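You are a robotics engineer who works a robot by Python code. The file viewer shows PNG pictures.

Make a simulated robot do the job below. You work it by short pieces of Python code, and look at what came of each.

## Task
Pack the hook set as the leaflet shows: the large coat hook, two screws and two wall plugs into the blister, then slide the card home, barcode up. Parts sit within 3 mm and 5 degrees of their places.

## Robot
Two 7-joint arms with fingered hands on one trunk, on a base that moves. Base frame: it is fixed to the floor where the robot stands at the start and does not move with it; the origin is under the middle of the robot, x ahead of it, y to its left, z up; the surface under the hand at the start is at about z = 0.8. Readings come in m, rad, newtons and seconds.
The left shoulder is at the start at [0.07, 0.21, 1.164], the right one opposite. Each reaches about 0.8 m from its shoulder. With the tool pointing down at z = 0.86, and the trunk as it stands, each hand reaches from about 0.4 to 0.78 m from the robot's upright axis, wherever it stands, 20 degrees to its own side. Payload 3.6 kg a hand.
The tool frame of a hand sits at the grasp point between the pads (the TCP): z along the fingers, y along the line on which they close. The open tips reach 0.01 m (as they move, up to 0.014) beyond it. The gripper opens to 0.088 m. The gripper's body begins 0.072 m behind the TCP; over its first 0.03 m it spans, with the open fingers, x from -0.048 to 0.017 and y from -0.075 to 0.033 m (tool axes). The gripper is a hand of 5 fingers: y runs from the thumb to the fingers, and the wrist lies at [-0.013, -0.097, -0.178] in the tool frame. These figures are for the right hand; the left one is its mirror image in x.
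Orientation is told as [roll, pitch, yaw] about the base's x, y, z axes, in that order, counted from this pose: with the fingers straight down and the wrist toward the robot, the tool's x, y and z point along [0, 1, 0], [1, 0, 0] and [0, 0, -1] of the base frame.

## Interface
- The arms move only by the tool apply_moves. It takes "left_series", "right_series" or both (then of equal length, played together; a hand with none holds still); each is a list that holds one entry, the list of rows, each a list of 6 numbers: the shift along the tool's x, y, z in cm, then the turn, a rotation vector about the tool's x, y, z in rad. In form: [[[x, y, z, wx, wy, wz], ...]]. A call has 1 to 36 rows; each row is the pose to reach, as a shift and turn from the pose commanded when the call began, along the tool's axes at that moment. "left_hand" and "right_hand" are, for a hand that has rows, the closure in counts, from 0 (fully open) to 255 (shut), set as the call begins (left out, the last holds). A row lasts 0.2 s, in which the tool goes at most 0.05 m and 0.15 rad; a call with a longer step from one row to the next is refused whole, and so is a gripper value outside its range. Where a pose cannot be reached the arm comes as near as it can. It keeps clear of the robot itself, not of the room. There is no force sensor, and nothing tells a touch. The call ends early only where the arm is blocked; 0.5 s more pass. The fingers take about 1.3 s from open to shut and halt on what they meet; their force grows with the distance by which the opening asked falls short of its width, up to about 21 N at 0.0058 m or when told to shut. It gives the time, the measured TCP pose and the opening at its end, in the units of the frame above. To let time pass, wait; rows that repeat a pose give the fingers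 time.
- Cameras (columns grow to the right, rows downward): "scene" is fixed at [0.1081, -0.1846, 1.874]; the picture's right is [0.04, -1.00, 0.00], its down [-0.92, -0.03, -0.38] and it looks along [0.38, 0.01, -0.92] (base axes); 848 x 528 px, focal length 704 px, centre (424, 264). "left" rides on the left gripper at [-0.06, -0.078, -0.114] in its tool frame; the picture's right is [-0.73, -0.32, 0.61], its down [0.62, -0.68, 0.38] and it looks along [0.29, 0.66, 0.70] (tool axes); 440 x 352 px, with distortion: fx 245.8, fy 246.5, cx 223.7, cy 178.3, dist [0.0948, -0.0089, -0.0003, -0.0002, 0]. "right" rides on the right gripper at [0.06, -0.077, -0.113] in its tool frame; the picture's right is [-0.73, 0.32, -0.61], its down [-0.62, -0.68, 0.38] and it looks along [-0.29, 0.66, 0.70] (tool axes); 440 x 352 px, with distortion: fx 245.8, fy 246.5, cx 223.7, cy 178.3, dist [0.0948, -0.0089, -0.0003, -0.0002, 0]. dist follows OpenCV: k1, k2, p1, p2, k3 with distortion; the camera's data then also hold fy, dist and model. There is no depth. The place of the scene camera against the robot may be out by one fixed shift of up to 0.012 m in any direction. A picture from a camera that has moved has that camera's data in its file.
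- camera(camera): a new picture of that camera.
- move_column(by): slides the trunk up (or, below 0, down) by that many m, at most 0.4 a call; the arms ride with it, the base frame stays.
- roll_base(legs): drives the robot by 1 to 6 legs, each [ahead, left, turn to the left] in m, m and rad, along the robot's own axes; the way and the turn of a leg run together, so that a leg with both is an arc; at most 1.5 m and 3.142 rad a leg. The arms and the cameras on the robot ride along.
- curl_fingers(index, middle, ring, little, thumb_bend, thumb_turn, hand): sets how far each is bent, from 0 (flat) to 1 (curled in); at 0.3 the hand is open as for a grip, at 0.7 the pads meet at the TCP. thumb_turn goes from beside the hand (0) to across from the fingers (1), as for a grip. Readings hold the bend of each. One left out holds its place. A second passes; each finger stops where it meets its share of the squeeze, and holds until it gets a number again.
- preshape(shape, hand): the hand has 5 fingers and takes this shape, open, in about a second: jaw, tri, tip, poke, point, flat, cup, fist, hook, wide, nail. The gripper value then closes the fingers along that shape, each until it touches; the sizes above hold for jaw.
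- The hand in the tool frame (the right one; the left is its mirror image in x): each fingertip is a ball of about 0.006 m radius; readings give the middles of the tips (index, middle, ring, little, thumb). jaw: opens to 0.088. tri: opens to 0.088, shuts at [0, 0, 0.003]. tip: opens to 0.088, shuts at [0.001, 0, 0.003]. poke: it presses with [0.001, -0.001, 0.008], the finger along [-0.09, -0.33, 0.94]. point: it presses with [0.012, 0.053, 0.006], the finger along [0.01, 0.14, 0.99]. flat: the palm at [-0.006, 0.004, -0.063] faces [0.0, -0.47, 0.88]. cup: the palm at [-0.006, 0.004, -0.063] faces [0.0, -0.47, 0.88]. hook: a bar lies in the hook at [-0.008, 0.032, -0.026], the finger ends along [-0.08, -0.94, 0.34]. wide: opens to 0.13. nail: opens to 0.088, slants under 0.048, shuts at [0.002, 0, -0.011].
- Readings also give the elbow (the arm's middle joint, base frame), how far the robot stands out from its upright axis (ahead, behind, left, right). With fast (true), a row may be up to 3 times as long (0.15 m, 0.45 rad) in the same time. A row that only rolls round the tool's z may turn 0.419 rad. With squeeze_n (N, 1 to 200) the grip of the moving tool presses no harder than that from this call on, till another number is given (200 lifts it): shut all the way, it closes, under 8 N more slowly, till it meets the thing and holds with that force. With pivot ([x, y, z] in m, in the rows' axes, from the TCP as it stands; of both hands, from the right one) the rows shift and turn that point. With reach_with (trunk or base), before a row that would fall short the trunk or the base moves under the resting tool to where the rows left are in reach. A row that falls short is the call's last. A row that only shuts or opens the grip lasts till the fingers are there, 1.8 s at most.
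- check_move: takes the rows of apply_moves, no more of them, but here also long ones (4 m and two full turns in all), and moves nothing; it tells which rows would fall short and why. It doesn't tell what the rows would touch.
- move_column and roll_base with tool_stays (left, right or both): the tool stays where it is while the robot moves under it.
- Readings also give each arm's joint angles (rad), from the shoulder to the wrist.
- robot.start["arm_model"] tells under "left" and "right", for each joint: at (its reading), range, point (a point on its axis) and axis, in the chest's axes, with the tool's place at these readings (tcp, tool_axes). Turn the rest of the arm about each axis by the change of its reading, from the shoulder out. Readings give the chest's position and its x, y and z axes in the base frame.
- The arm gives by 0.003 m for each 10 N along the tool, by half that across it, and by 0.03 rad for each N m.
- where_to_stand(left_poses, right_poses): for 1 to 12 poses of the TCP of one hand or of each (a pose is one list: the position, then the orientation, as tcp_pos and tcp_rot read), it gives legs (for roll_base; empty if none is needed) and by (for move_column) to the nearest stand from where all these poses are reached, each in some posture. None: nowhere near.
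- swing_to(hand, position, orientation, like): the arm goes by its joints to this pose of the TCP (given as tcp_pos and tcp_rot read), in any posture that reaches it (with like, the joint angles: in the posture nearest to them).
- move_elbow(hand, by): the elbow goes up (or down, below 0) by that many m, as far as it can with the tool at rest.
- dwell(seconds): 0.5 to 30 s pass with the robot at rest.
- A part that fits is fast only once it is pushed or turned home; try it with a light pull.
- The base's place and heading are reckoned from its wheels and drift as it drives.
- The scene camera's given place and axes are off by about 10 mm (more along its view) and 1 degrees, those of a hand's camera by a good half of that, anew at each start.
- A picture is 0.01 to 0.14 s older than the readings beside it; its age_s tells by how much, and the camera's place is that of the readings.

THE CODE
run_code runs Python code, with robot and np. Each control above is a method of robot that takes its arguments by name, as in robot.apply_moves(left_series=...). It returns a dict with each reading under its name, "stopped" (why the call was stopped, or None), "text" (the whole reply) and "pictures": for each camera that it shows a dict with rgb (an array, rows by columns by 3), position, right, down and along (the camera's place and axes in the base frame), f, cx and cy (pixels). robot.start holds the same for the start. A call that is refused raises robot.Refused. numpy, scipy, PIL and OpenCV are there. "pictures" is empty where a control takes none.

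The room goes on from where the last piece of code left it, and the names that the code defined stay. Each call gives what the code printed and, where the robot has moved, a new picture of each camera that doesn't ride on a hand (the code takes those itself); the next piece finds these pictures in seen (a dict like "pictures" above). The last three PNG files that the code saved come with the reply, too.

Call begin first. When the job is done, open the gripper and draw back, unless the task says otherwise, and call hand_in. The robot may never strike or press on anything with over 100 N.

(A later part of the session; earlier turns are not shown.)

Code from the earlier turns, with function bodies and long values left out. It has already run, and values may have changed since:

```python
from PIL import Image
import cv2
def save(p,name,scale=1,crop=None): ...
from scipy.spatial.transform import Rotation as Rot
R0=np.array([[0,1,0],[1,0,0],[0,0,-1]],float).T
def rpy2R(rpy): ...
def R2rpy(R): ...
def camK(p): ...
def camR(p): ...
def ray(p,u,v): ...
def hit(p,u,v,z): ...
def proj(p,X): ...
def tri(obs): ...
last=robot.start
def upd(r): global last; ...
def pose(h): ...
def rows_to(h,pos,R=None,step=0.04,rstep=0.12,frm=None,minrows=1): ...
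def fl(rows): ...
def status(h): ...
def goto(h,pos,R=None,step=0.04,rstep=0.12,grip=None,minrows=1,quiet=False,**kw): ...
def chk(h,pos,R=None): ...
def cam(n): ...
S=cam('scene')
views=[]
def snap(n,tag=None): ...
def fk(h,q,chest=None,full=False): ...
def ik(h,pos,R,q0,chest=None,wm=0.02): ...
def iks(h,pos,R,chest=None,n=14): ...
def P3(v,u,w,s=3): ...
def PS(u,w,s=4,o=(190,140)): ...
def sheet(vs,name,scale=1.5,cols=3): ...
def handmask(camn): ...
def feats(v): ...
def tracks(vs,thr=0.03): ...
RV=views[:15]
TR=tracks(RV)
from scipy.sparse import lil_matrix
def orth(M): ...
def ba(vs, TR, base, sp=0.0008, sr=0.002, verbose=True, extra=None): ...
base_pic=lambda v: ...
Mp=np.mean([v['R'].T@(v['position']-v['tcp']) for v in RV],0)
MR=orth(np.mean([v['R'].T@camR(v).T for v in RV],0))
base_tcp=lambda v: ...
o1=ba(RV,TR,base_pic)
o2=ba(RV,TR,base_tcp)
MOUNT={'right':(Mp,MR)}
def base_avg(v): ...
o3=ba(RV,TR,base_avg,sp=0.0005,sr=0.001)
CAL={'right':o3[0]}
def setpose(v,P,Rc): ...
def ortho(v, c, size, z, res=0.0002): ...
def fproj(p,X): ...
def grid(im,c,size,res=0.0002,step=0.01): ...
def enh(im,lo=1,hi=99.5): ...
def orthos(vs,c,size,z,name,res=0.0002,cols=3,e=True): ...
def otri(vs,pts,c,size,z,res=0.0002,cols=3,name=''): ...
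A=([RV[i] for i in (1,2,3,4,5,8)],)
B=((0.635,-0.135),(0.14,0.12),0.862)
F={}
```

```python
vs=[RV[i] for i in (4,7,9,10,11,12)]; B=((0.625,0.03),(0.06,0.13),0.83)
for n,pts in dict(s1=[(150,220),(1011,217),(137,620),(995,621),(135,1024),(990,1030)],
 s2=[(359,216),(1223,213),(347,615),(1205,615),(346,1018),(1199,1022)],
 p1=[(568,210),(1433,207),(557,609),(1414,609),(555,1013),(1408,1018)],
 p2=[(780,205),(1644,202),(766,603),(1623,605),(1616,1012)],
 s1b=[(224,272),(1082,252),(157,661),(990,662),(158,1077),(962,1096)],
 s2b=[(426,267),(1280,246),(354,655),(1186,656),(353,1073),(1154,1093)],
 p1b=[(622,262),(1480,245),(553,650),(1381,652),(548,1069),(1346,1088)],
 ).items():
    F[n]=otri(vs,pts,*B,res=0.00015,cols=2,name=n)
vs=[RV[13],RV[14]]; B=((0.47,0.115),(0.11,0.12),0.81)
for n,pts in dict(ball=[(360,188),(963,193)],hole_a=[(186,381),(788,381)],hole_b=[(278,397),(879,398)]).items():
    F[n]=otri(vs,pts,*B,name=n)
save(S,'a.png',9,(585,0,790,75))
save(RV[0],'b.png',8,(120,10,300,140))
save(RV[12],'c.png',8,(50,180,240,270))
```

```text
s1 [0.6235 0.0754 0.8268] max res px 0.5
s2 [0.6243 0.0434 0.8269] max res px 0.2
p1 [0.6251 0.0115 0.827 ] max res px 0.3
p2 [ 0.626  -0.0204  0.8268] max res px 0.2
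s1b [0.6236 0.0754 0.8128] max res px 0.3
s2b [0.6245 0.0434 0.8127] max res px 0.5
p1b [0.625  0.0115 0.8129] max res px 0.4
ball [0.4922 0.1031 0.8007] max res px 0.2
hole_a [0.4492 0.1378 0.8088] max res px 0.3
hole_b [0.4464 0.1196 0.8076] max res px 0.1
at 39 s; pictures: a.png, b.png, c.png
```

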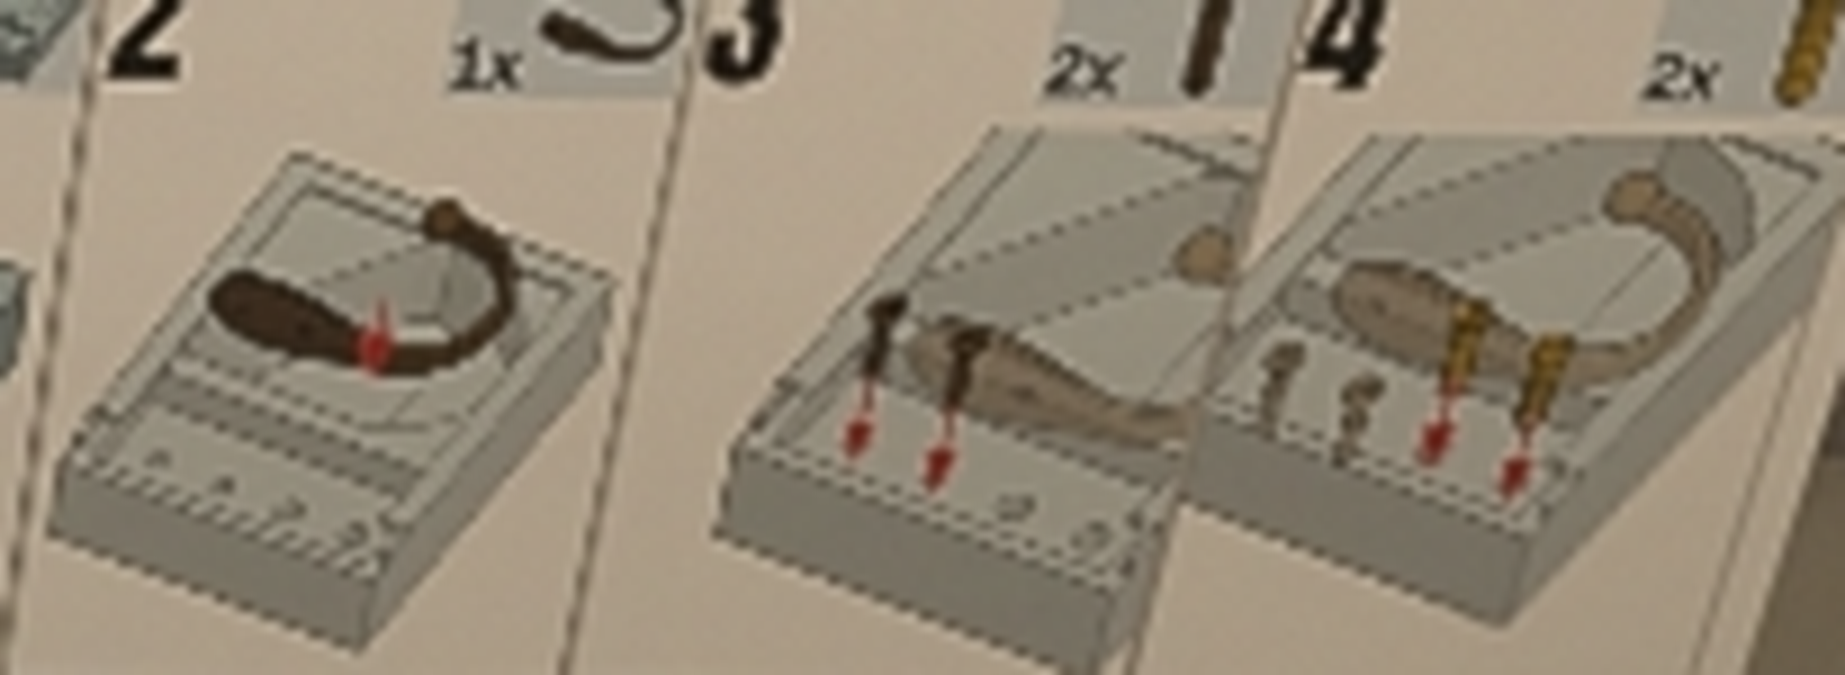

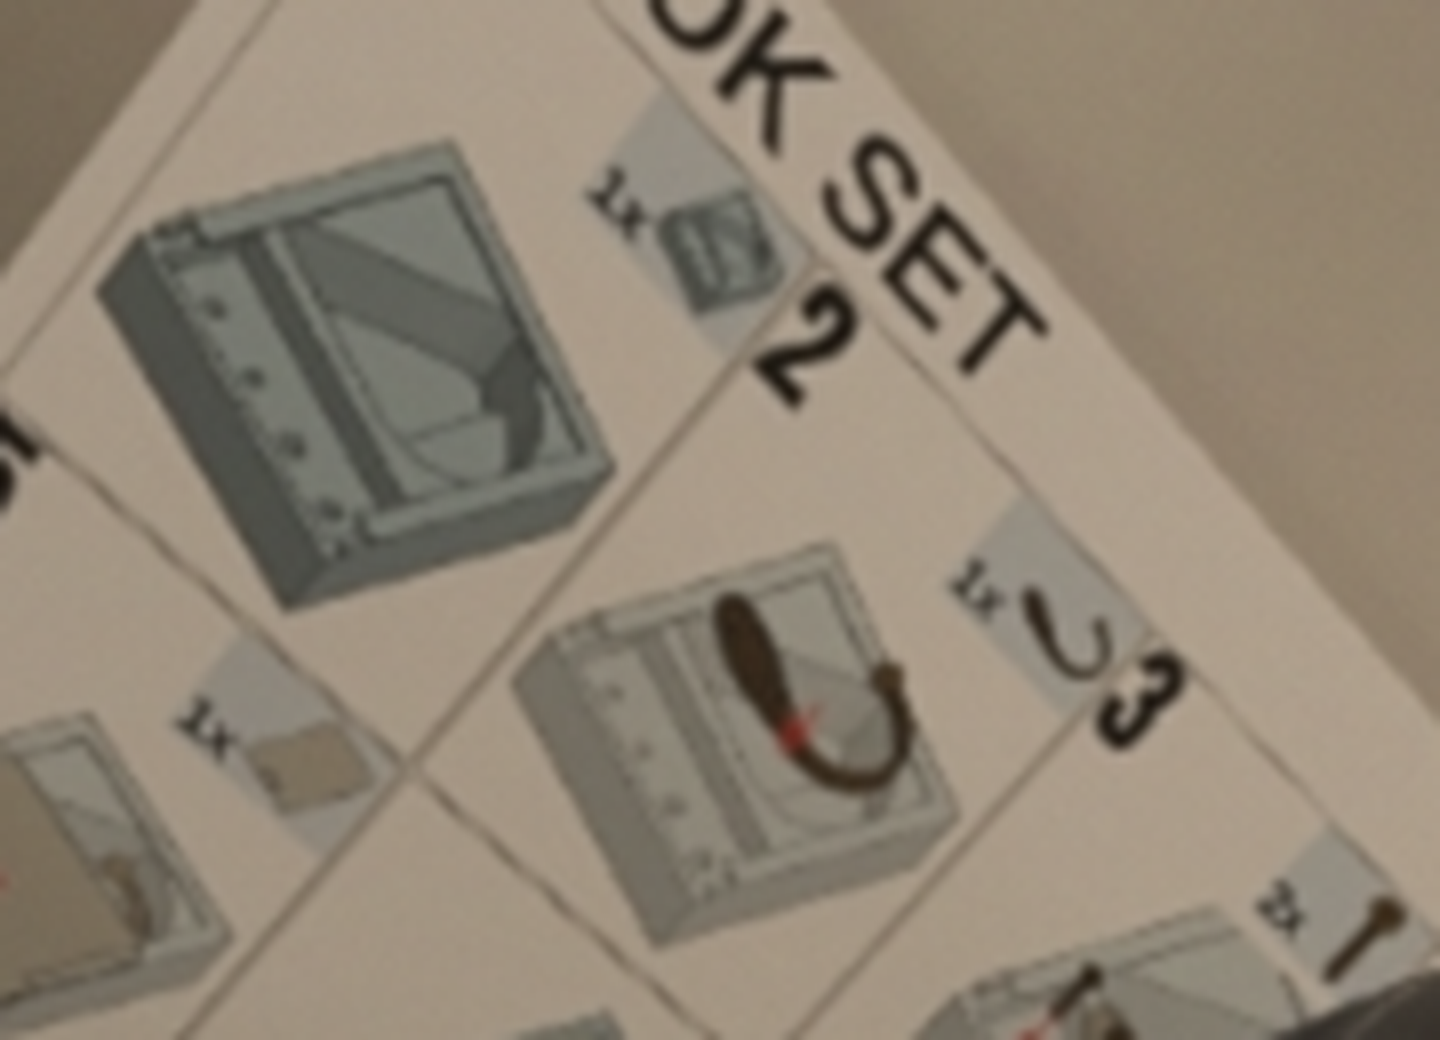

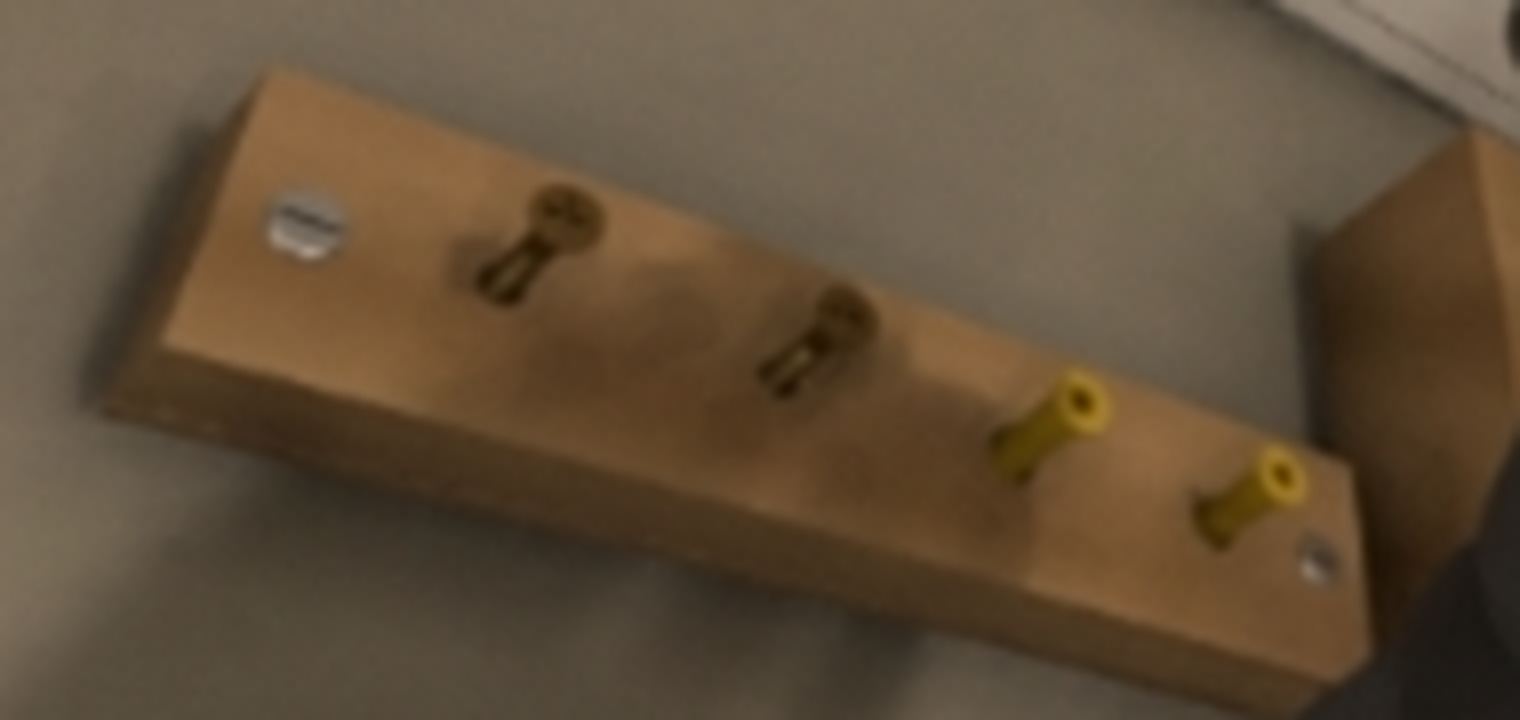

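```python
r=goto('right',[0.50,-0.05,0.98],R0)
def grip(h,val,n=1,**kw):
    r=upd(robot.apply_moves(**{h+'_series':[[[0.,0,0,0,0,0]]*n],h+'_hand':int(val)},**kw)); return r
def tips(h): 
    print(h,last[h+'_shape'],'gap',last[h+'_finger_gap'],'bend',last[h+'_bend'],'\n   ',(np.array(last[h+'_fingertips'])*1000).round(1).tolist())
shp=[]
for s in ['tip','tri','nail']:
    upd(robot.preshape(shape=s,hand='right')); tips('right')
    for g in (170,210,235,255):
        grip('right',g); tips('right')
        if g in (210,255): shp.append(cam('right'))
    grip('right',0)
sheet(shp,'sheet.png',cols=2,scale=2)
```

```text
right pos [ 0.5012 -0.0485  0.9815] rpy [0.007 0.    0.004] gap 0.088 t 40.3 stopped None
right tip gap 0.0868 bend [0.3, 0.92, 0.91, 0.92, 0.33, 0.97] 
    [[1.0, 48.1, 2.4], [-7.3, -3.5, -37.9], [-21.7, -5.8, -41.6], [-31.4, -7.9, -47.2], [-0.2, -49.9, 0.5]]
right tip gap 0.0268 bend [0.57, 0.93, 0.95, 0.96, 0.57, 1.0] 
    [[-0.5, 18.4, 3.0], [-8.6, -3.3, -40.2], [-21.3, -6.1, -46.3], [-30.5, -7.0, -52.6], [0.0, -20.3, 2.4]]
right tip gap 0.0134 bend [0.65, 0.93, 0.95, 0.96, 0.64, 1.0] 
    [[1.3, 10.6, 2.2], [-7.7, -2.6, -40.5], [-21.2, -5.7, -46.4], [-30.5, -7.0, -52.6], [-0.4, -12.0, 1.7]]
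right tip gap 0.0069 bend [0.67, 0.93, 0.95, 0.96, 0.67, 1.0] 
    [[0.4, 9.3, 2.9], [-7.6, -2.5, -38.8], [-21.2, -5.7, -46.4], [-30.5, -7.0, -52.6], [-0.2, -8.8, 1.9]]
right tip gap 0.0 bend [0.75, 0.95, 0.97, 0.98, 0.71, 1.0] 
    [[4.3, -7.5, -0.7], [-7.4, -2.8, -43.3], [-20.7, -6.5, -48.7], [-29.2, -6.2, -54.3], [-4.8, 5.0, -2.0]]
right tri gap 0.0803 bend [0.3, 0.33, 0.95, 0.96, 0.33, 0.97] 
    [[6.8, 49.5, 2.2], [-8.1, 45.1, 3.2], [-20.5, -5.7, -45.9], [-31.1, -7.5, -51.6], [0.0, -50.7, 1.1]]
right tri gap 0.0294 bend [0.59, 0.58, 0.95, 0.96, 0.57, 1.0] 
    [[6.8, 18.7, 3.5], [-7.6, 20.1, 3.0], [-21.4, -6.2, -46.4], [-31.1, -7.5, -51.6], [-0.1, -18.4, 1.9]]
right tri gap 0.0154 bend [0.65, 0.66, 0.95, 0.96, 0.64, 1.0] 
    [[6.3, 11.9, 3.2], [-6.8, 10.9, 2.3], [-21.4, -6.2, -46.4], [-31.4, -6.2, -51.5], [0.3, -9.8, 1.6]]
right tri gap 0.0048 bend [0.67, 0.67, 0.95, 0.96, 0.68, 1.0] 
    [[7.6, 9.0, 3.2], [-7.1, 8.5, 3.9], [-21.4, -6.2, -46.4], [-30.8, -6.6, -52.2], [0.1, -9.8, 3.1]]
right tri gap 0.0 bend [0.71, 0.73, 0.98, 0.98, 0.7, 1.0] 
    [[6.4, 1.7, 2.5], [-8.3, -0.7, 1.2], [-21.0, -5.6, -50.2], [-29.8, -7.0, -54.9], [0.1, 2.6, 0.2]]
right nail gap 0.0773 bend [0.31, 0.92, 0.96, 0.96, 0.35, 0.97] 
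    [[1.5, 49.5, 1.6], [-8.8, -3.2, -37.7], [-20.8, -5.6, -46.9], [-31.2, -6.5, -52.2], [-0.6, -50.6, 1.0]]
right nail gap 0.0285 bend [0.68, 0.93, 0.95, 0.96, 0.49, 1.0] 
    [[0.5, 19.9, -9.9], [-7.7, -2.6, -39.4], [-21.5, -6.2, -46.0], [-31.2, -6.5, -52.2], [1.5, -21.0, -10.6]]
right nail gap 0.0165 bend [0.72, 0.93, 0.95, 0.96, 0.5, 1.0] 
    [[2.3, 13.9, -10.5], [-7.7, -2.6, -39.4], [-21.5, -6.2, -46.0], [-31.2, -6.5, -52.2], [2.1, -14.9, -12.1]]
right nail gap 0.0063 bend [0.74, 0.93, 0.95, 0.96, 0.5, 1.0] 
    [[2.1, 9.1, -9.7], [-6.5, -2.7, -39.8], [-21.5, -6.2, -46.0], [-30.7, -6.9, -51.7], [2.2, -10.1, -11.9]]
right nail gap 0.0001 bend [0.76, 0.95, 0.97, 0.98, 0.55, 1.0] 
    [[2.6, 3.4, -9.1], [-6.9, -3.0, -42.3], [-21.2, -5.7, -49.6], [-30.3, -6.5, -54.2], [1.7, -5.1, -12.2]]
at 77 s; pictures: scene
```

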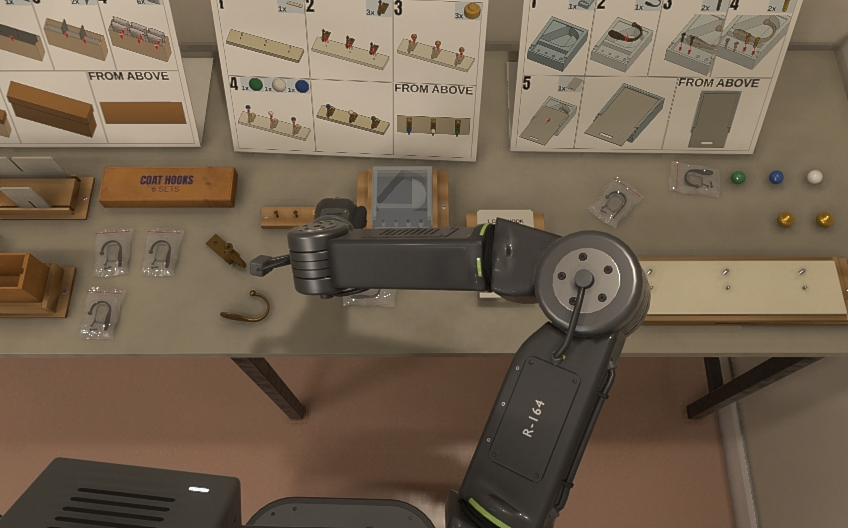

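View /workdir/runs/start0/sheet.png

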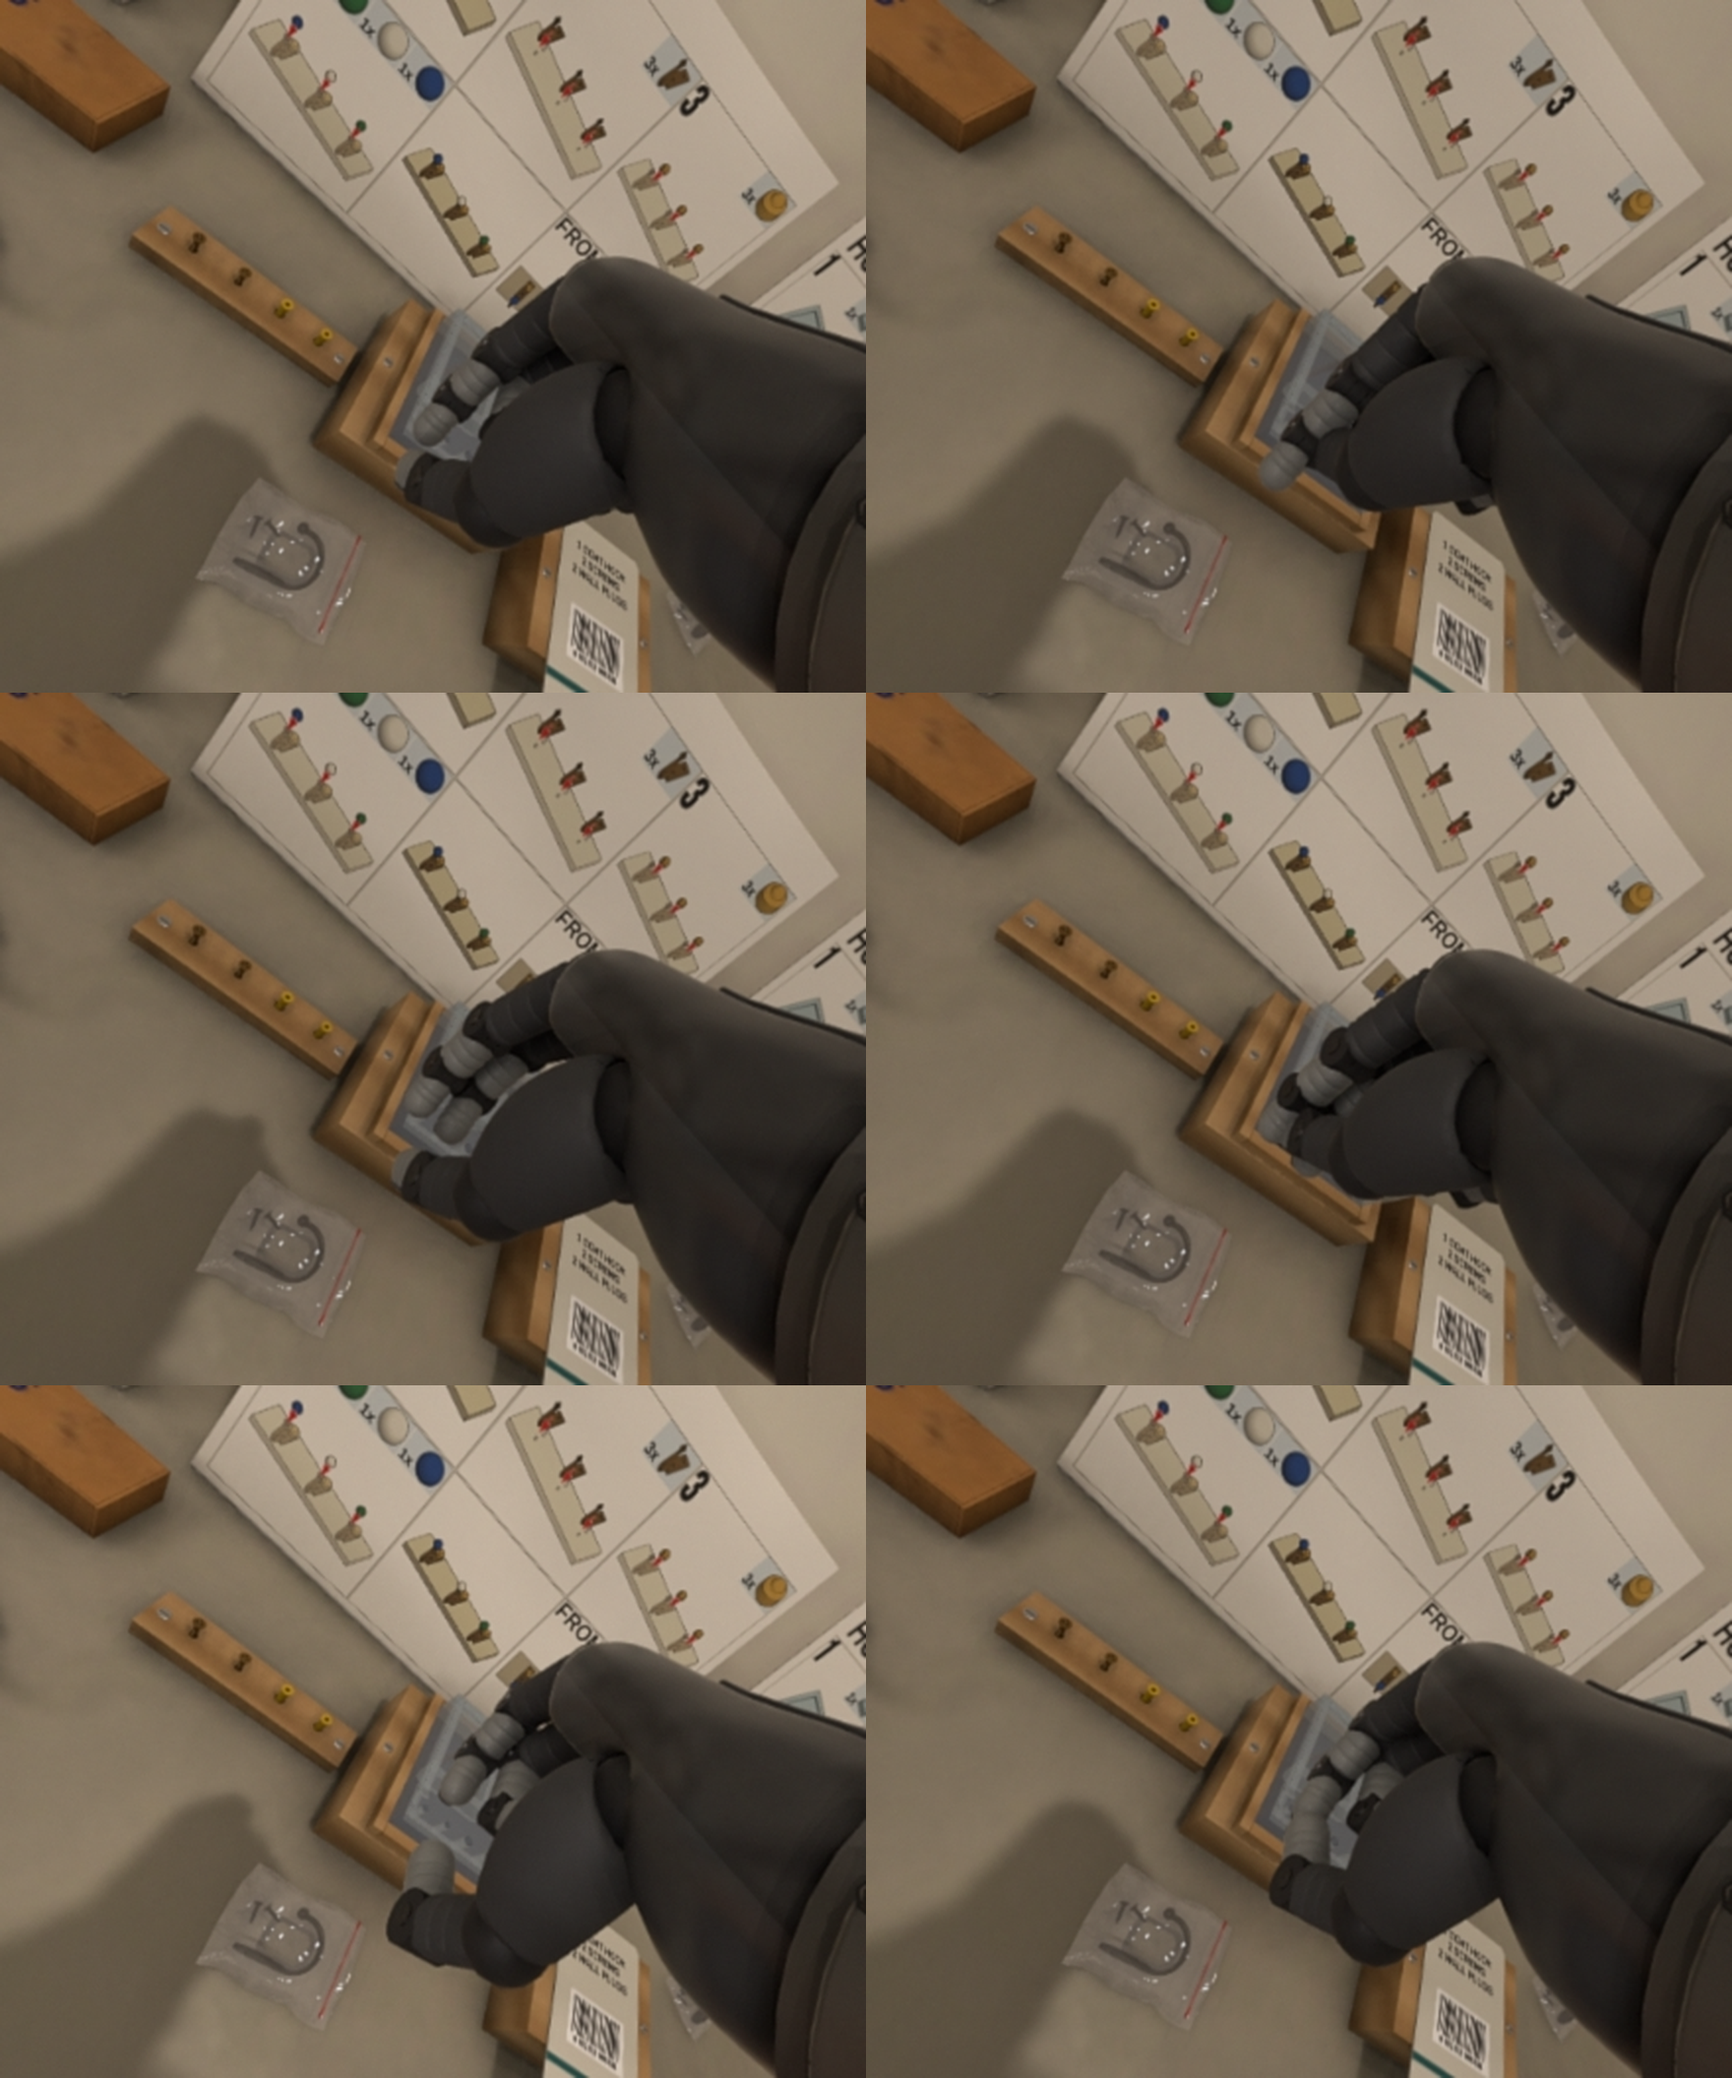

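```python
upd(robot.preshape(shape='jaw',hand='right'))
r=goto('right',[0.52,-0.33,1.0],R0)
def snap(n,tag=None,wait=0.5):
    if wait: upd(robot.dwell(seconds=wait))
    r=robot.camera(camera=n); p=dict(r['pictures'][n]); p['cam']=n; p['tag']=tag
    p['position0']=np.array(p['position']); p['R0cam']=camR(p).T.copy()
    if n!='scene':
        p['tcp'],p['R']=pose(n)
        if n in CAL:
            b=base_avg(p); setpose(p,b[0]+b[1]@CAL[n][:3],b[1]@Rot.from_rotvec(CAL[n][3:]).as_matrix())
    views.append(p); return p
plist=[([0.48,0.20,0.95],[0,0,0]),([0.47,0.17,0.89],[0,0,-0.6]),([0.46,0.14,0.90],[0,0,-1.3]),([0.58,0.10,0.92],[0,0,-0.9]),([0.60,0.04,0.92],[0,0,-0.2]),([0.60,-0.03,0.94],[0,0,-0.6])]
q=np.array(last['left_joint angles'])
for p_,e in plist:
    q,err,m=ik('left',np.array(p_),rpy2R(e),q); print(q.round(2),round(err,3),round(m,2))
```

```text
right pos [ 0.5217 -0.3315  1.0015] rpy [-0.003 -0.003  0.003] gap 0.0813 t 82.6 stopped None
[-0.88  2.33  0.6   2.23  0.9  -0.86  1.66] 0.0 0.24
[-1.03  2.34  0.53  2.12  0.72 -0.41  1.25] 0.0 0.12
[-1.03  2.45  0.53  1.94 -0.53  0.3   2.06] 0.0 0.12
[-1.15  2.57  0.74  1.66 -1.11  0.3   2.99] 0.193 0.0
[-1.15  2.57  0.64  1.67 -0.6   0.01  3.  ] 1.123 0.0
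[-1.15  2.57  0.82  1.7  -0.89  0.17  3.  ] 1.165 0.0
at 83 s; pictures: scene
```

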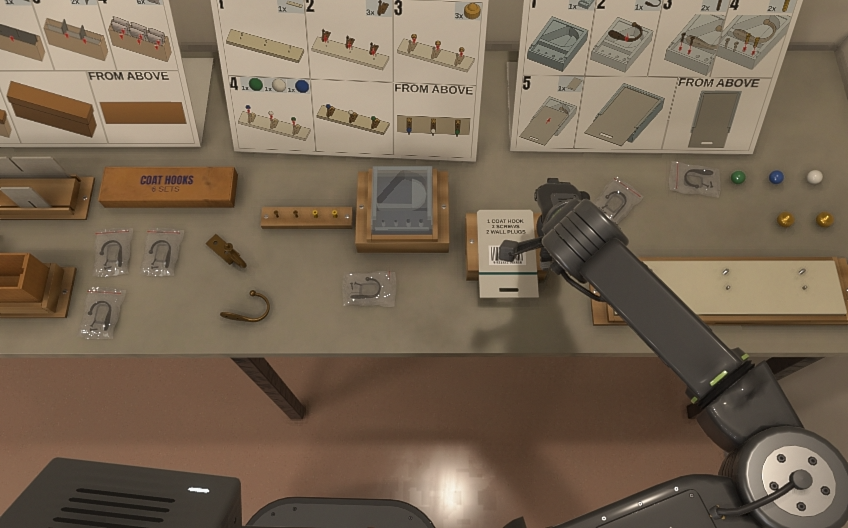

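```python
o=iks('left',[0.48,0.33,1.12],R0,n=25)
q=np.array([1.7,0.9,-1.7,2.0,-2.4,1.2,-1.5])
q,err,m=ik('left',np.array([0.48,0.33,1.12]),R0,q); print(q,err,m); qL=q.copy()
for p_,e in plist:
    q,err,m=ik('left',np.array(p_),rpy2R(e),q); print(q.round(2),round(err,3),round(m,2))
```

```text
[-0.16  2.09  0.3   2.03 -1.47  0.92 -2.43] margin 0.48 elbow [0.12 0.47 1.32]
   [-0.16  2.08  0.31  2.03  1.67 -0.93  0.71] margin 0.48 elbow [0.12 0.47 1.32]
   [ 2.21  1.34 -1.84  2.03 -1.7   1.33 -2.44] margin 0.09 elbow [0.15 0.5  1.22]
   [ 2.68 -0.32  2.4   2.03  1.38  0.8   1.69] margin 0.09 elbow [0.22 0.13 1.42]
   [ 2.19  1.34 -1.82  2.03  1.44 -1.33  0.71] margin 0.08 elbow [0.15 0.5  1.22]
   [ 2.67 -0.33  2.38  2.03 -1.74 -0.82 -1.45] margin 0.07 elbow [0.22 0.13 1.42]
[ 2.2052  1.3435 -1.837   2.0334 -1.6996  1.325  -2.4354] 0.00031404470314843377 0.08872025108336934
[ 1.8   1.04 -1.97  2.23 -2.26  1.15 -1.75] 0.0 0.27
[ 1.42  1.09 -1.74  2.12 -2.18  0.8  -2.48] 0.0 0.39
[ 2.09  0.74 -2.57  2.09 -1.78  0.21 -3.  ] 0.341 0.0
[ 1.74  0.65 -2.04  1.63 -1.57  0.56 -3.  ] 0.123 0.0
[ 1.68  0.41 -1.94  1.57 -2.11  0.93 -1.91] 0.0 0.48
[ 1.65  0.3  -1.85  1.42 -1.86  0.79 -2.44] 0.0 0.56
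at 83 s; pictures: none, as the robot has not moved
```

```python
pp=np.array([0.48,0.30,1.08]); ee=[0,0,-0.4]
q,err,m=ik('left',pp,rpy2R(ee),np.array([2.19,1.34,-1.82,2.03,1.44,-1.33,0.71])); print(q,err,m)
try:
    r=upd(robot.swing_to(hand='left',position=pp.tolist(),orientation=ee,like=q.tolist())); status('left'); print(last['left_joint angles'])
except robot.Refused as ex: print(ex)
q=np.array(last['left_joint angles'])
for p_,e in plist:
    q,err,m=ik('left',np.array(p_),rpy2R(e),q); print(q.round(2),round(err,3),round(m,2))
```

```text
[ 1.8789  1.3668 -1.6085  2.0286  1.5639 -1.1587  0.2984] 0.00018413373360627933 0.2550022312319127
left pos [0.4795 0.2984 1.0794] rpy [ 0.002 -0.001 -0.401] gap 0.0879 t 88.8 stopped None
[1.703, 1.372, -1.408, 2.039, 1.541, -1.197, 0.302]
[ 1.75  1.05 -1.92  2.23  0.88 -1.17  1.37] 0.0 0.25
[ 1.19  1.09 -1.47  2.12  0.96 -0.89  0.57] 0.0 0.39
[ 1.26  1.   -1.47  1.93  1.64 -0.88 -0.48] 0.0 0.53
[ 1.38  0.7  -1.51  1.56  1.45 -0.86 -0.05] 0.0 0.55
[ 1.59  0.44 -1.81  1.57  0.98 -1.    1.17] 0.0 0.41
[ 1.53  0.32 -1.66  1.42  1.17 -0.91  0.65] 0.0 0.5
at 89 s; pictures: scene
```

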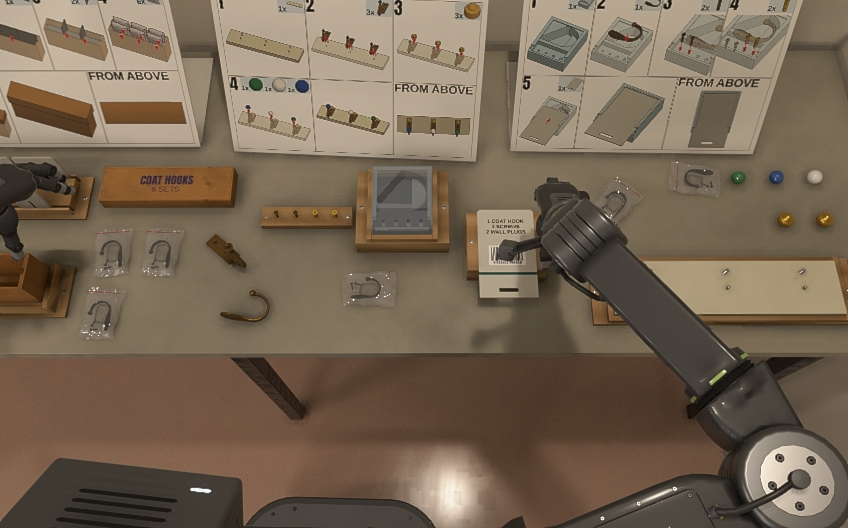

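```python
plist=[([0.48,0.20,0.95],[0,0,0]),([0.47,0.16,0.89],[0,0,-0.6]),([0.47,0.13,0.89],[0,0,-1.3]),([0.50,0.12,0.90],[-0.5,0,-1.5]),([0.58,0.10,0.92],[0,0,-0.9]),([0.60,0.04,0.92],[0,-0.3,-0.2]),([0.60,-0.03,0.94],[0,0,-0.6]),([0.60,-0.07,0.94],[0.25,0,0.1]),([0.61,-0.05,0.92],[0,-0.5,-1.1])]
LV=[]
for p_,e in plist:
    r=goto('left',p_,rpy2R(e)); LV.append(snap('left',wait=0.6))
sheet(LV,'sheet.png',scale=1.4)
```

```text
left pos [0.4836 0.2023 0.9502] rpy [-0.002  0.002 -0.001] gap 0.0879 t 93.6 stopped None
left pos [0.4692 0.1596 0.8928] rpy [-0.003 -0.002 -0.598] gap 0.0879 t 97.0 stopped None
left pos [0.4683 0.1306 0.889 ] rpy [-0.004 -0.006 -1.301] gap 0.0879 t 100.6 stopped None
left pos [0.4985 0.1193 0.8976] rpy [-0.497  0.003 -1.505] gap 0.0879 t 103.9 stopped None
left pos [0.5813 0.0992 0.9222] rpy [-0.005  0.005 -0.9  ] gap 0.0879 t 107.7 stopped None
left pos [0.5996 0.0403 0.9203] rpy [-0.001 -0.304 -0.2  ] gap 0.0879 t 111.6 stopped None
left pos [ 0.6002 -0.0315  0.9375] rpy [-0.001  0.    -0.599] gap 0.0879 t 114.9 stopped None
left pos [ 0.6005 -0.0686  0.9436] rpy [0.251 0.006 0.098] gap 0.0879 t 119.5 stopped None
left pos [ 0.6095 -0.0482  0.9187] rpy [ 0.008 -0.5   -1.1  ] gap 0.0879 t 124.4 stopped None
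at 126 s; pictures: scene, sheet.png
```

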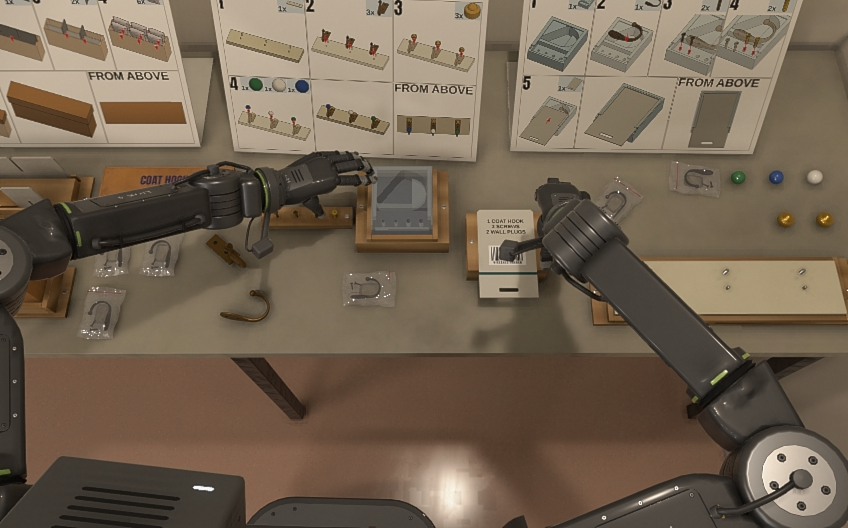

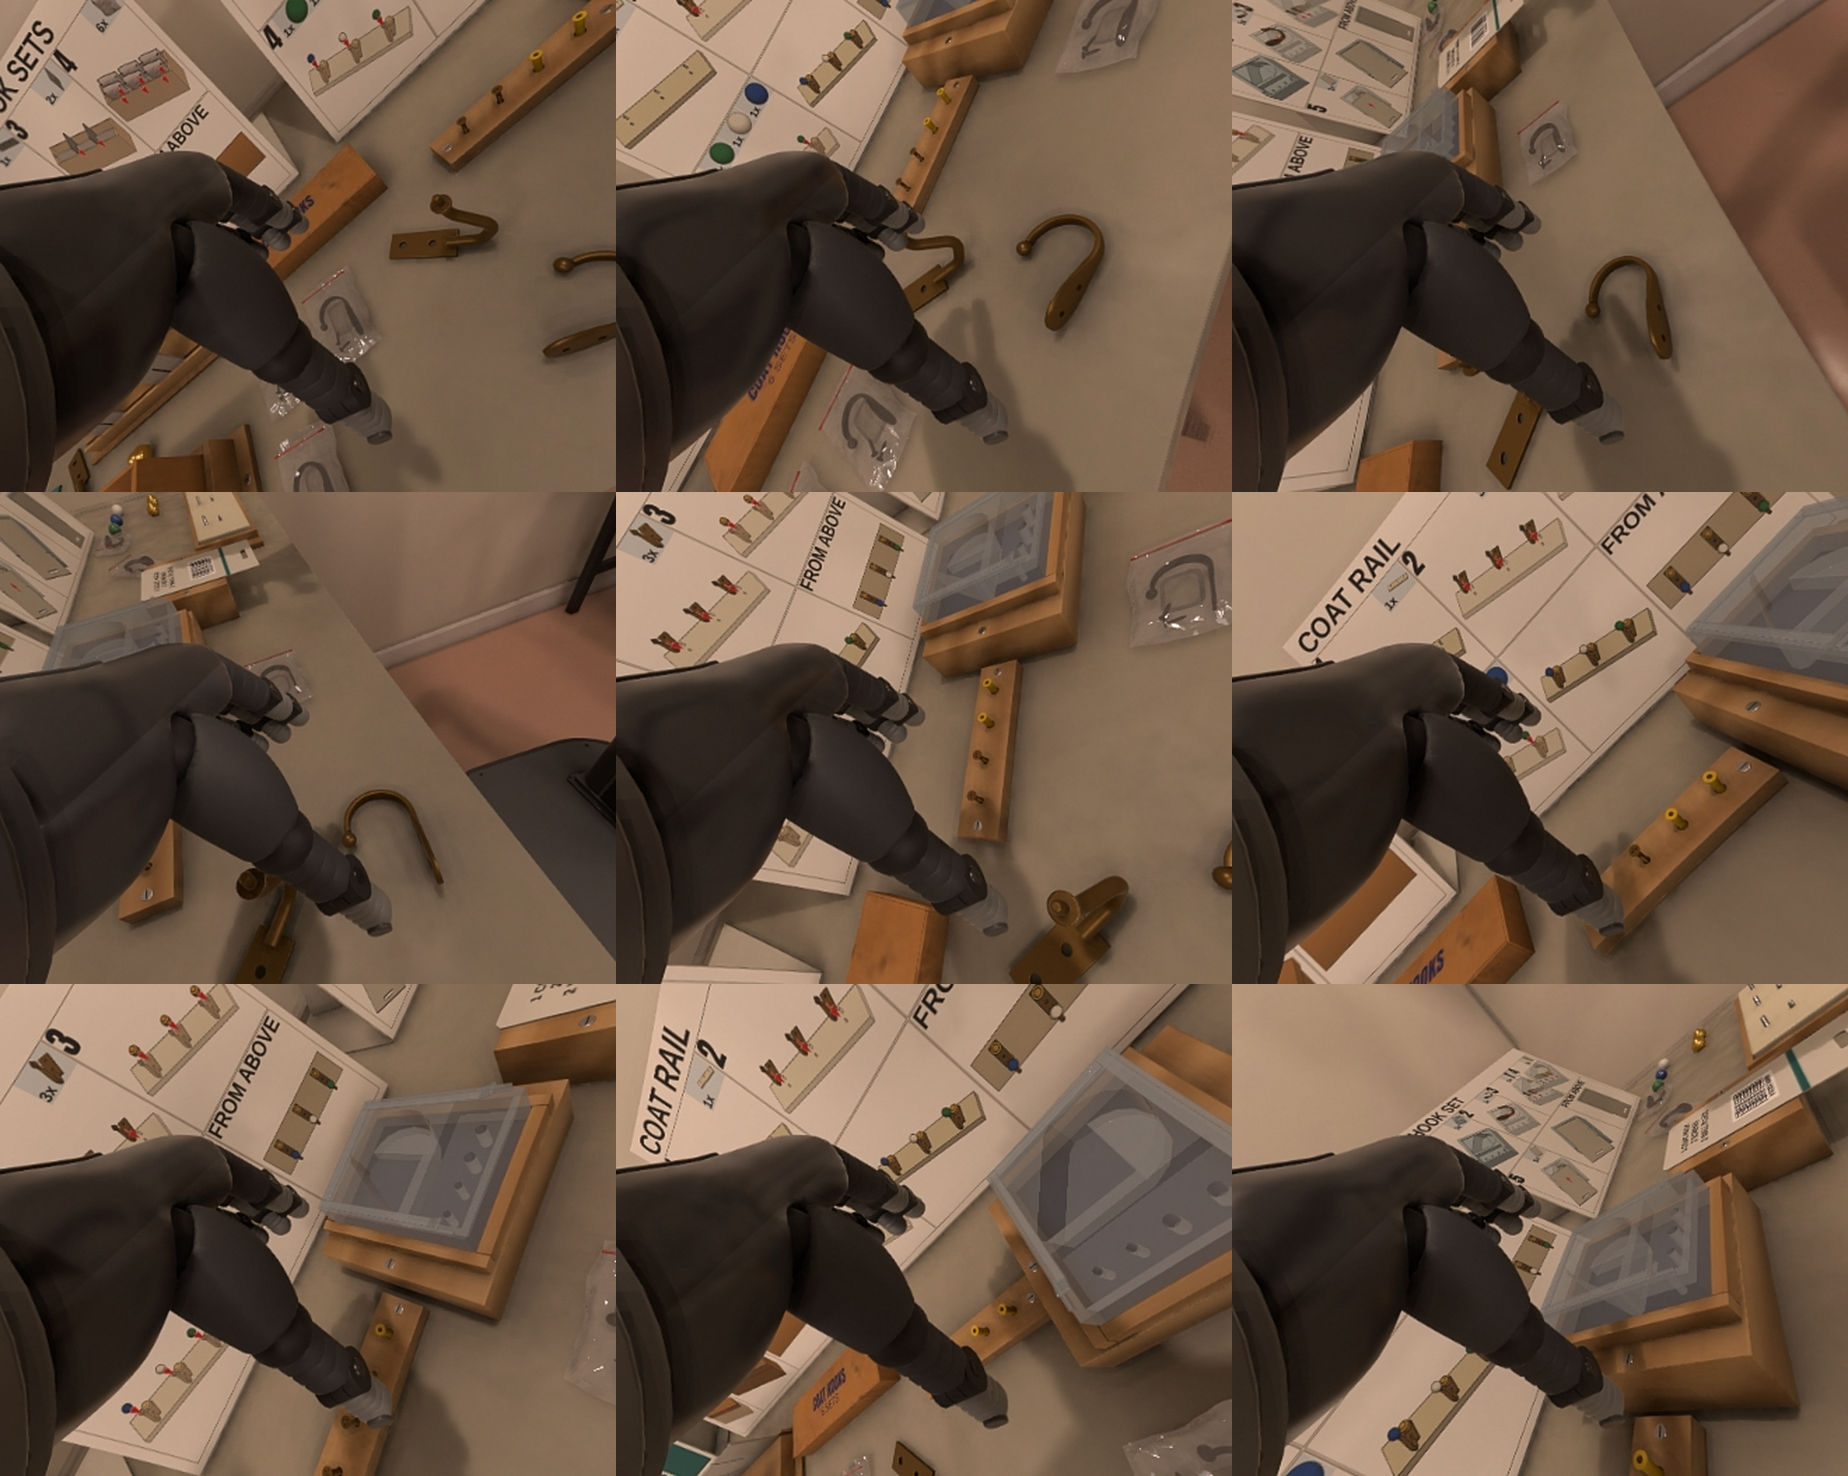

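```python
from scipy.optimize._numdiff import approx_derivative,group_columns
from scipy.sparse.linalg import spsolve
import scipy.sparse as ss
MOUNT['left']=(np.mean([v['R'].T@(v['position0']-v['tcp']) for v in LV],0),orth(np.mean([v['R'].T@v['R0cam'] for v in LV],0)))
print(MOUNT['left'])
def base_any(v):
    if v['cam']=='scene': return v['position0'],orth(v['R0cam'])
    return base_avg(v)
def ba2(vs,TR,sp=0.0004,sr=0.0008):
    cams=['right','left','scene']; ci=np.array([cams.index(v['cam']) for v in vs]); NC=18
    B=[base_any(v) for v in vs]; nv=len(vs)
    vi=np.array([i for t,_ in TR for i,k in t]); pi=np.array([j for j,(t,_) in enumerate(TR) for _ in t])
    ob=np.array([vs[i]['n'][k] for t,_ in TR for i,k in t]); ff=np.array([vs[i]['f'] for i in vi])[:,None]
    Bp=np.array([b[0] for b in B]);BR=np.array([b[1] for b in B])
    sg=np.array([np.r_[[sp]*3,[sr]*3]*(4 if v.get('moving') else 1) for v in vs])
    def poses(x):
        M=x[:NC].reshape(3,6)[ci]; D=x[NC:NC+6*nv].reshape(nv,6)
        P=Bp+np.einsum('nij,nj->ni',BR,M[:,:3])+D[:,:3]; Rr=Rot.from_rotvec(D[:,3:]).as_matrix()@BR@Rot.from_rotvec(M[:,3:]).as_matrix()
        return P,Rr,D
    def f(x):
        P,Rr,D=poses(x); X=x[NC+6*nv:].reshape(-1,3)
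        Xc=np.einsum('nji,nj->ni',Rr[vi],X[pi]-P[vi])
        e=(Xc[:,:2]/Xc[:,2:]-ob)*ff/0.3
        nrm=np.linalg.norm(e,axis=1,keepdims=True); e=e*np.sqrt(np.log1p(nrm**2/2)*2/(nrm**2+1e-12))
        return np.r_[e.ravel(),(D/sg).ravel(),(x[:NC].reshape(3,6)/np.r_[[0.01]*3,[0.02]*3]).ravel()]
    x0=np.r_[np.ravel([CAL.get(c,np.zeros(6)) for c in cams]),np.zeros(6*nv),np.array([X for _,X in TR]).ravel()]
    Sp=lil_matrix((2*len(vi)+6*nv+NC,len(x0)),dtype=int)
    for n,(i,j) in enumerate(zip(vi,pi)):
        Sp[2*n:2*n+2,6*ci[i]:6*ci[i]+6]=1;Sp[2*n:2*n+2,NC+6*i:NC+6+6*i]=1;Sp[2*n:2*n+2,NC+6*nv+3*j:NC+3+6*nv+3*j]=1
    for k in range(6*nv): Sp[2*len(vi)+k,NC+k]=1
    for k in range(NC): Sp[2*len(vi)+6*nv+k,k]=1
    Sp=Sp.tocsr(); grp=group_columns(Sp)
    x=x0; lam=1e-3; c=(f(x)**2).sum()
    for it in range(80):
        J=approx_derivative(f,x,method='2-point',abs_step=1e-7,sparsity=(Sp,grp)); r=f(x); H=(J.T@J).tocsc()
        while True:
            dx=spsolve(H+lam*ss.diags(H.diagonal()),-J.T@r); c2=(f(x+dx)**2).sum()
            if c2<c or lam>1e4: break
            lam*=5
        lam/=8; x=x+dx; dn=c-c2; c=c2
        if dn<1e-2: break
    P,Rr,D=poses(x); X=x[NC+6*nv:].reshape(-1,3)
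    Xc=np.einsum('nji,nj->ni',Rr[vi],X[pi]-P[vi]); e=np.linalg.norm((Xc[:,:2]/Xc[:,2:]-ob)*ff,axis=1)
    C=np.linalg.inv(H.toarray())
    print('it',it,'cost',c,'median px',np.median(e),'\n',x[:NC].reshape(3,6),'\nsd',np.sqrt(np.diag(C)[:NC]).reshape(3,6),'\n dev rms',D.std(0))
    print('inliers per view',np.bincount(vi[e<1],minlength=nv))
    for k,cn in enumerate(cams): CAL[cn]=x[6*k:6*k+6]
    for v,p_,r_ in zip(vs,P,Rr): setpose(v,p_,r_)
    return X,e,vi,pi,D
S0=dict(S); S0.update(cam='scene',position0=np.array(S['position']),R0cam=camR(S).T.copy())
for v in RV[:3]: v['moving']=True
ALL=RV+LV+[S0]
TR=tracks(ALL); print(len(TR))
out=ba2(ALL,TR)
TR=tracks(ALL,thr=0.006); print(len(TR))
out=ba2(ALL,TR)
orthos([RV[13],RV[14],LV[1],LV[2],LV[3],S0],(0.47,0.115),(0.09,0.11),0.806,'o.png',e=False)
```

```text
(array([-0.0599, -0.0776, -0.1133]), array([[-0.7261,  0.6233,  0.2904],
       [-0.3223, -0.6816,  0.6569],
       [ 0.6074,  0.3834,  0.6958]]))
552
code20:38: MatrixRankWarning: Matrix is exactly singular
  dx=spsolve(H+lam*ss.diags(H.diagonal()),-J.T@r); c2=(f(x+dx)**2).sum()
it 79 cost nan median px nan 
 [[nan nan nan nan nan nan]
 [nan nan nan nan nan nan]
 [nan nan nan nan nan nan]] 
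sd [[nan nan nan nan nan nan]
 [nan nan nan nan nan nan]
 [nan nan nan nan nan nan]] 
 dev rms [nan nan nan nan nan nan]
inliers per view [0 0 0 0 0 0 0 0 0 0 0 0 0 0 0 0 0 0 0 0 0 0 0 0 0]
0
Traceback (most recent call last):
  File "code20", line 57, in <module>
    out=ba2(ALL,TR)
  File "code20", line 34, in ba2
    x=x0; lam=1e-3; c=(f(x)**2).sum()
                       ~^^^
  File "code20", line 23, in f
    Xc=np.einsum('nji,nj->ni',Rr[vi],X[pi]-P[vi])
                              ~~^^^^
IndexError: arrays used as indices must be of integer (or boolean) type
at 126 s; pictures: none, as the robot has not moved
```

```python
CAL={'right':o3[0]}
def resetposes(vs):
    for v in vs:
        b=base_any(v); c=CAL.get(v['cam'],np.zeros(6)); setpose(v,b[0]+b[1]@c[:3],b[1]@Rot.from_rotvec(c[3:]).as_matrix())
resetposes(ALL)
def good(TR,vs):
    o=[]
    for t,X in TR:
        d=np.array([X-vs[i]['position'] for i,k in t]); dep=np.array([dd@vs[i]['along'] for dd,(i,k) in zip(d,t)])
        d/=np.linalg.norm(d,axis=1)[:,None]
        if dep.min()>0.1 and np.arccos(np.clip((d@d.T).min(),-1,1))>0.08: o.append((t,X))
    return o
_sp=spsolve
def spsolve(A,b): return _sp(A+1e-1*ss.identity(A.shape[0],format='csc'),b)
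TR=good(tracks(ALL),ALL); print(len(TR))
out=ba2(ALL,TR)
TR=good(tracks(ALL,thr=0.006),ALL); print(len(TR))
out=ba2(ALL,TR)
orthos([RV[13],RV[14],LV[1],LV[2],LV[3],S0],(0.47,0.115),(0.09,0.11),0.806,'o.png',e=False)
```

```text
551
it 33 cost 3316.2320417052624 median px 0.1607626612252105 
 [[ 0.0027 -0.0037 -0.0089 -0.0037  0.0064  0.0017]
 [-0.0025  0.0057 -0.0042 -0.0018  0.0072  0.0007]
 [-0.0025  0.002   0.015   0.      0.0026  0.0108]] 
sd [[0.0004 0.0004 0.0004 0.0008 0.0007 0.0007]
 [0.0005 0.0004 0.0004 0.0009 0.0008 0.0007]
 [0.0015 0.0023 0.0014 0.0021 0.0015 0.0012]] 
 dev rms [0.0003 0.0003 0.0003 0.0012 0.0005 0.0003]
inliers per view [ 36 148 117 106 123 200 134 144  90  91  66  41 108  84  39  39  49  69  14 120  75 124  61  85 122]
787
it 27 cost 2766.586440290971 median px 0.15568642770845253 
 [[ 0.0029 -0.0037 -0.009  -0.0037  0.006   0.0013]
 [-0.0026  0.0058 -0.0042 -0.0016  0.0074  0.0002]
 [-0.0028 -0.0003  0.0141 -0.0019  0.0029  0.0103]] 
sd [[0.0004 0.0004 0.0004 0.0008 0.0007 0.0007]
 [0.0004 0.0004 0.0004 0.0008 0.0007 0.0007]
 [0.0014 0.0022 0.0013 0.002  0.0014 0.0011]] 
 dev rms [0.0003 0.0004 0.0003 0.0012 0.0005 0.0004]
inliers per view [ 40 220 204 200 220 264 176 258 155 184 123  55 174 136  51  48  87  83  18 192 114 195  95  92 168]
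at 126 s; pictures: o.png
```

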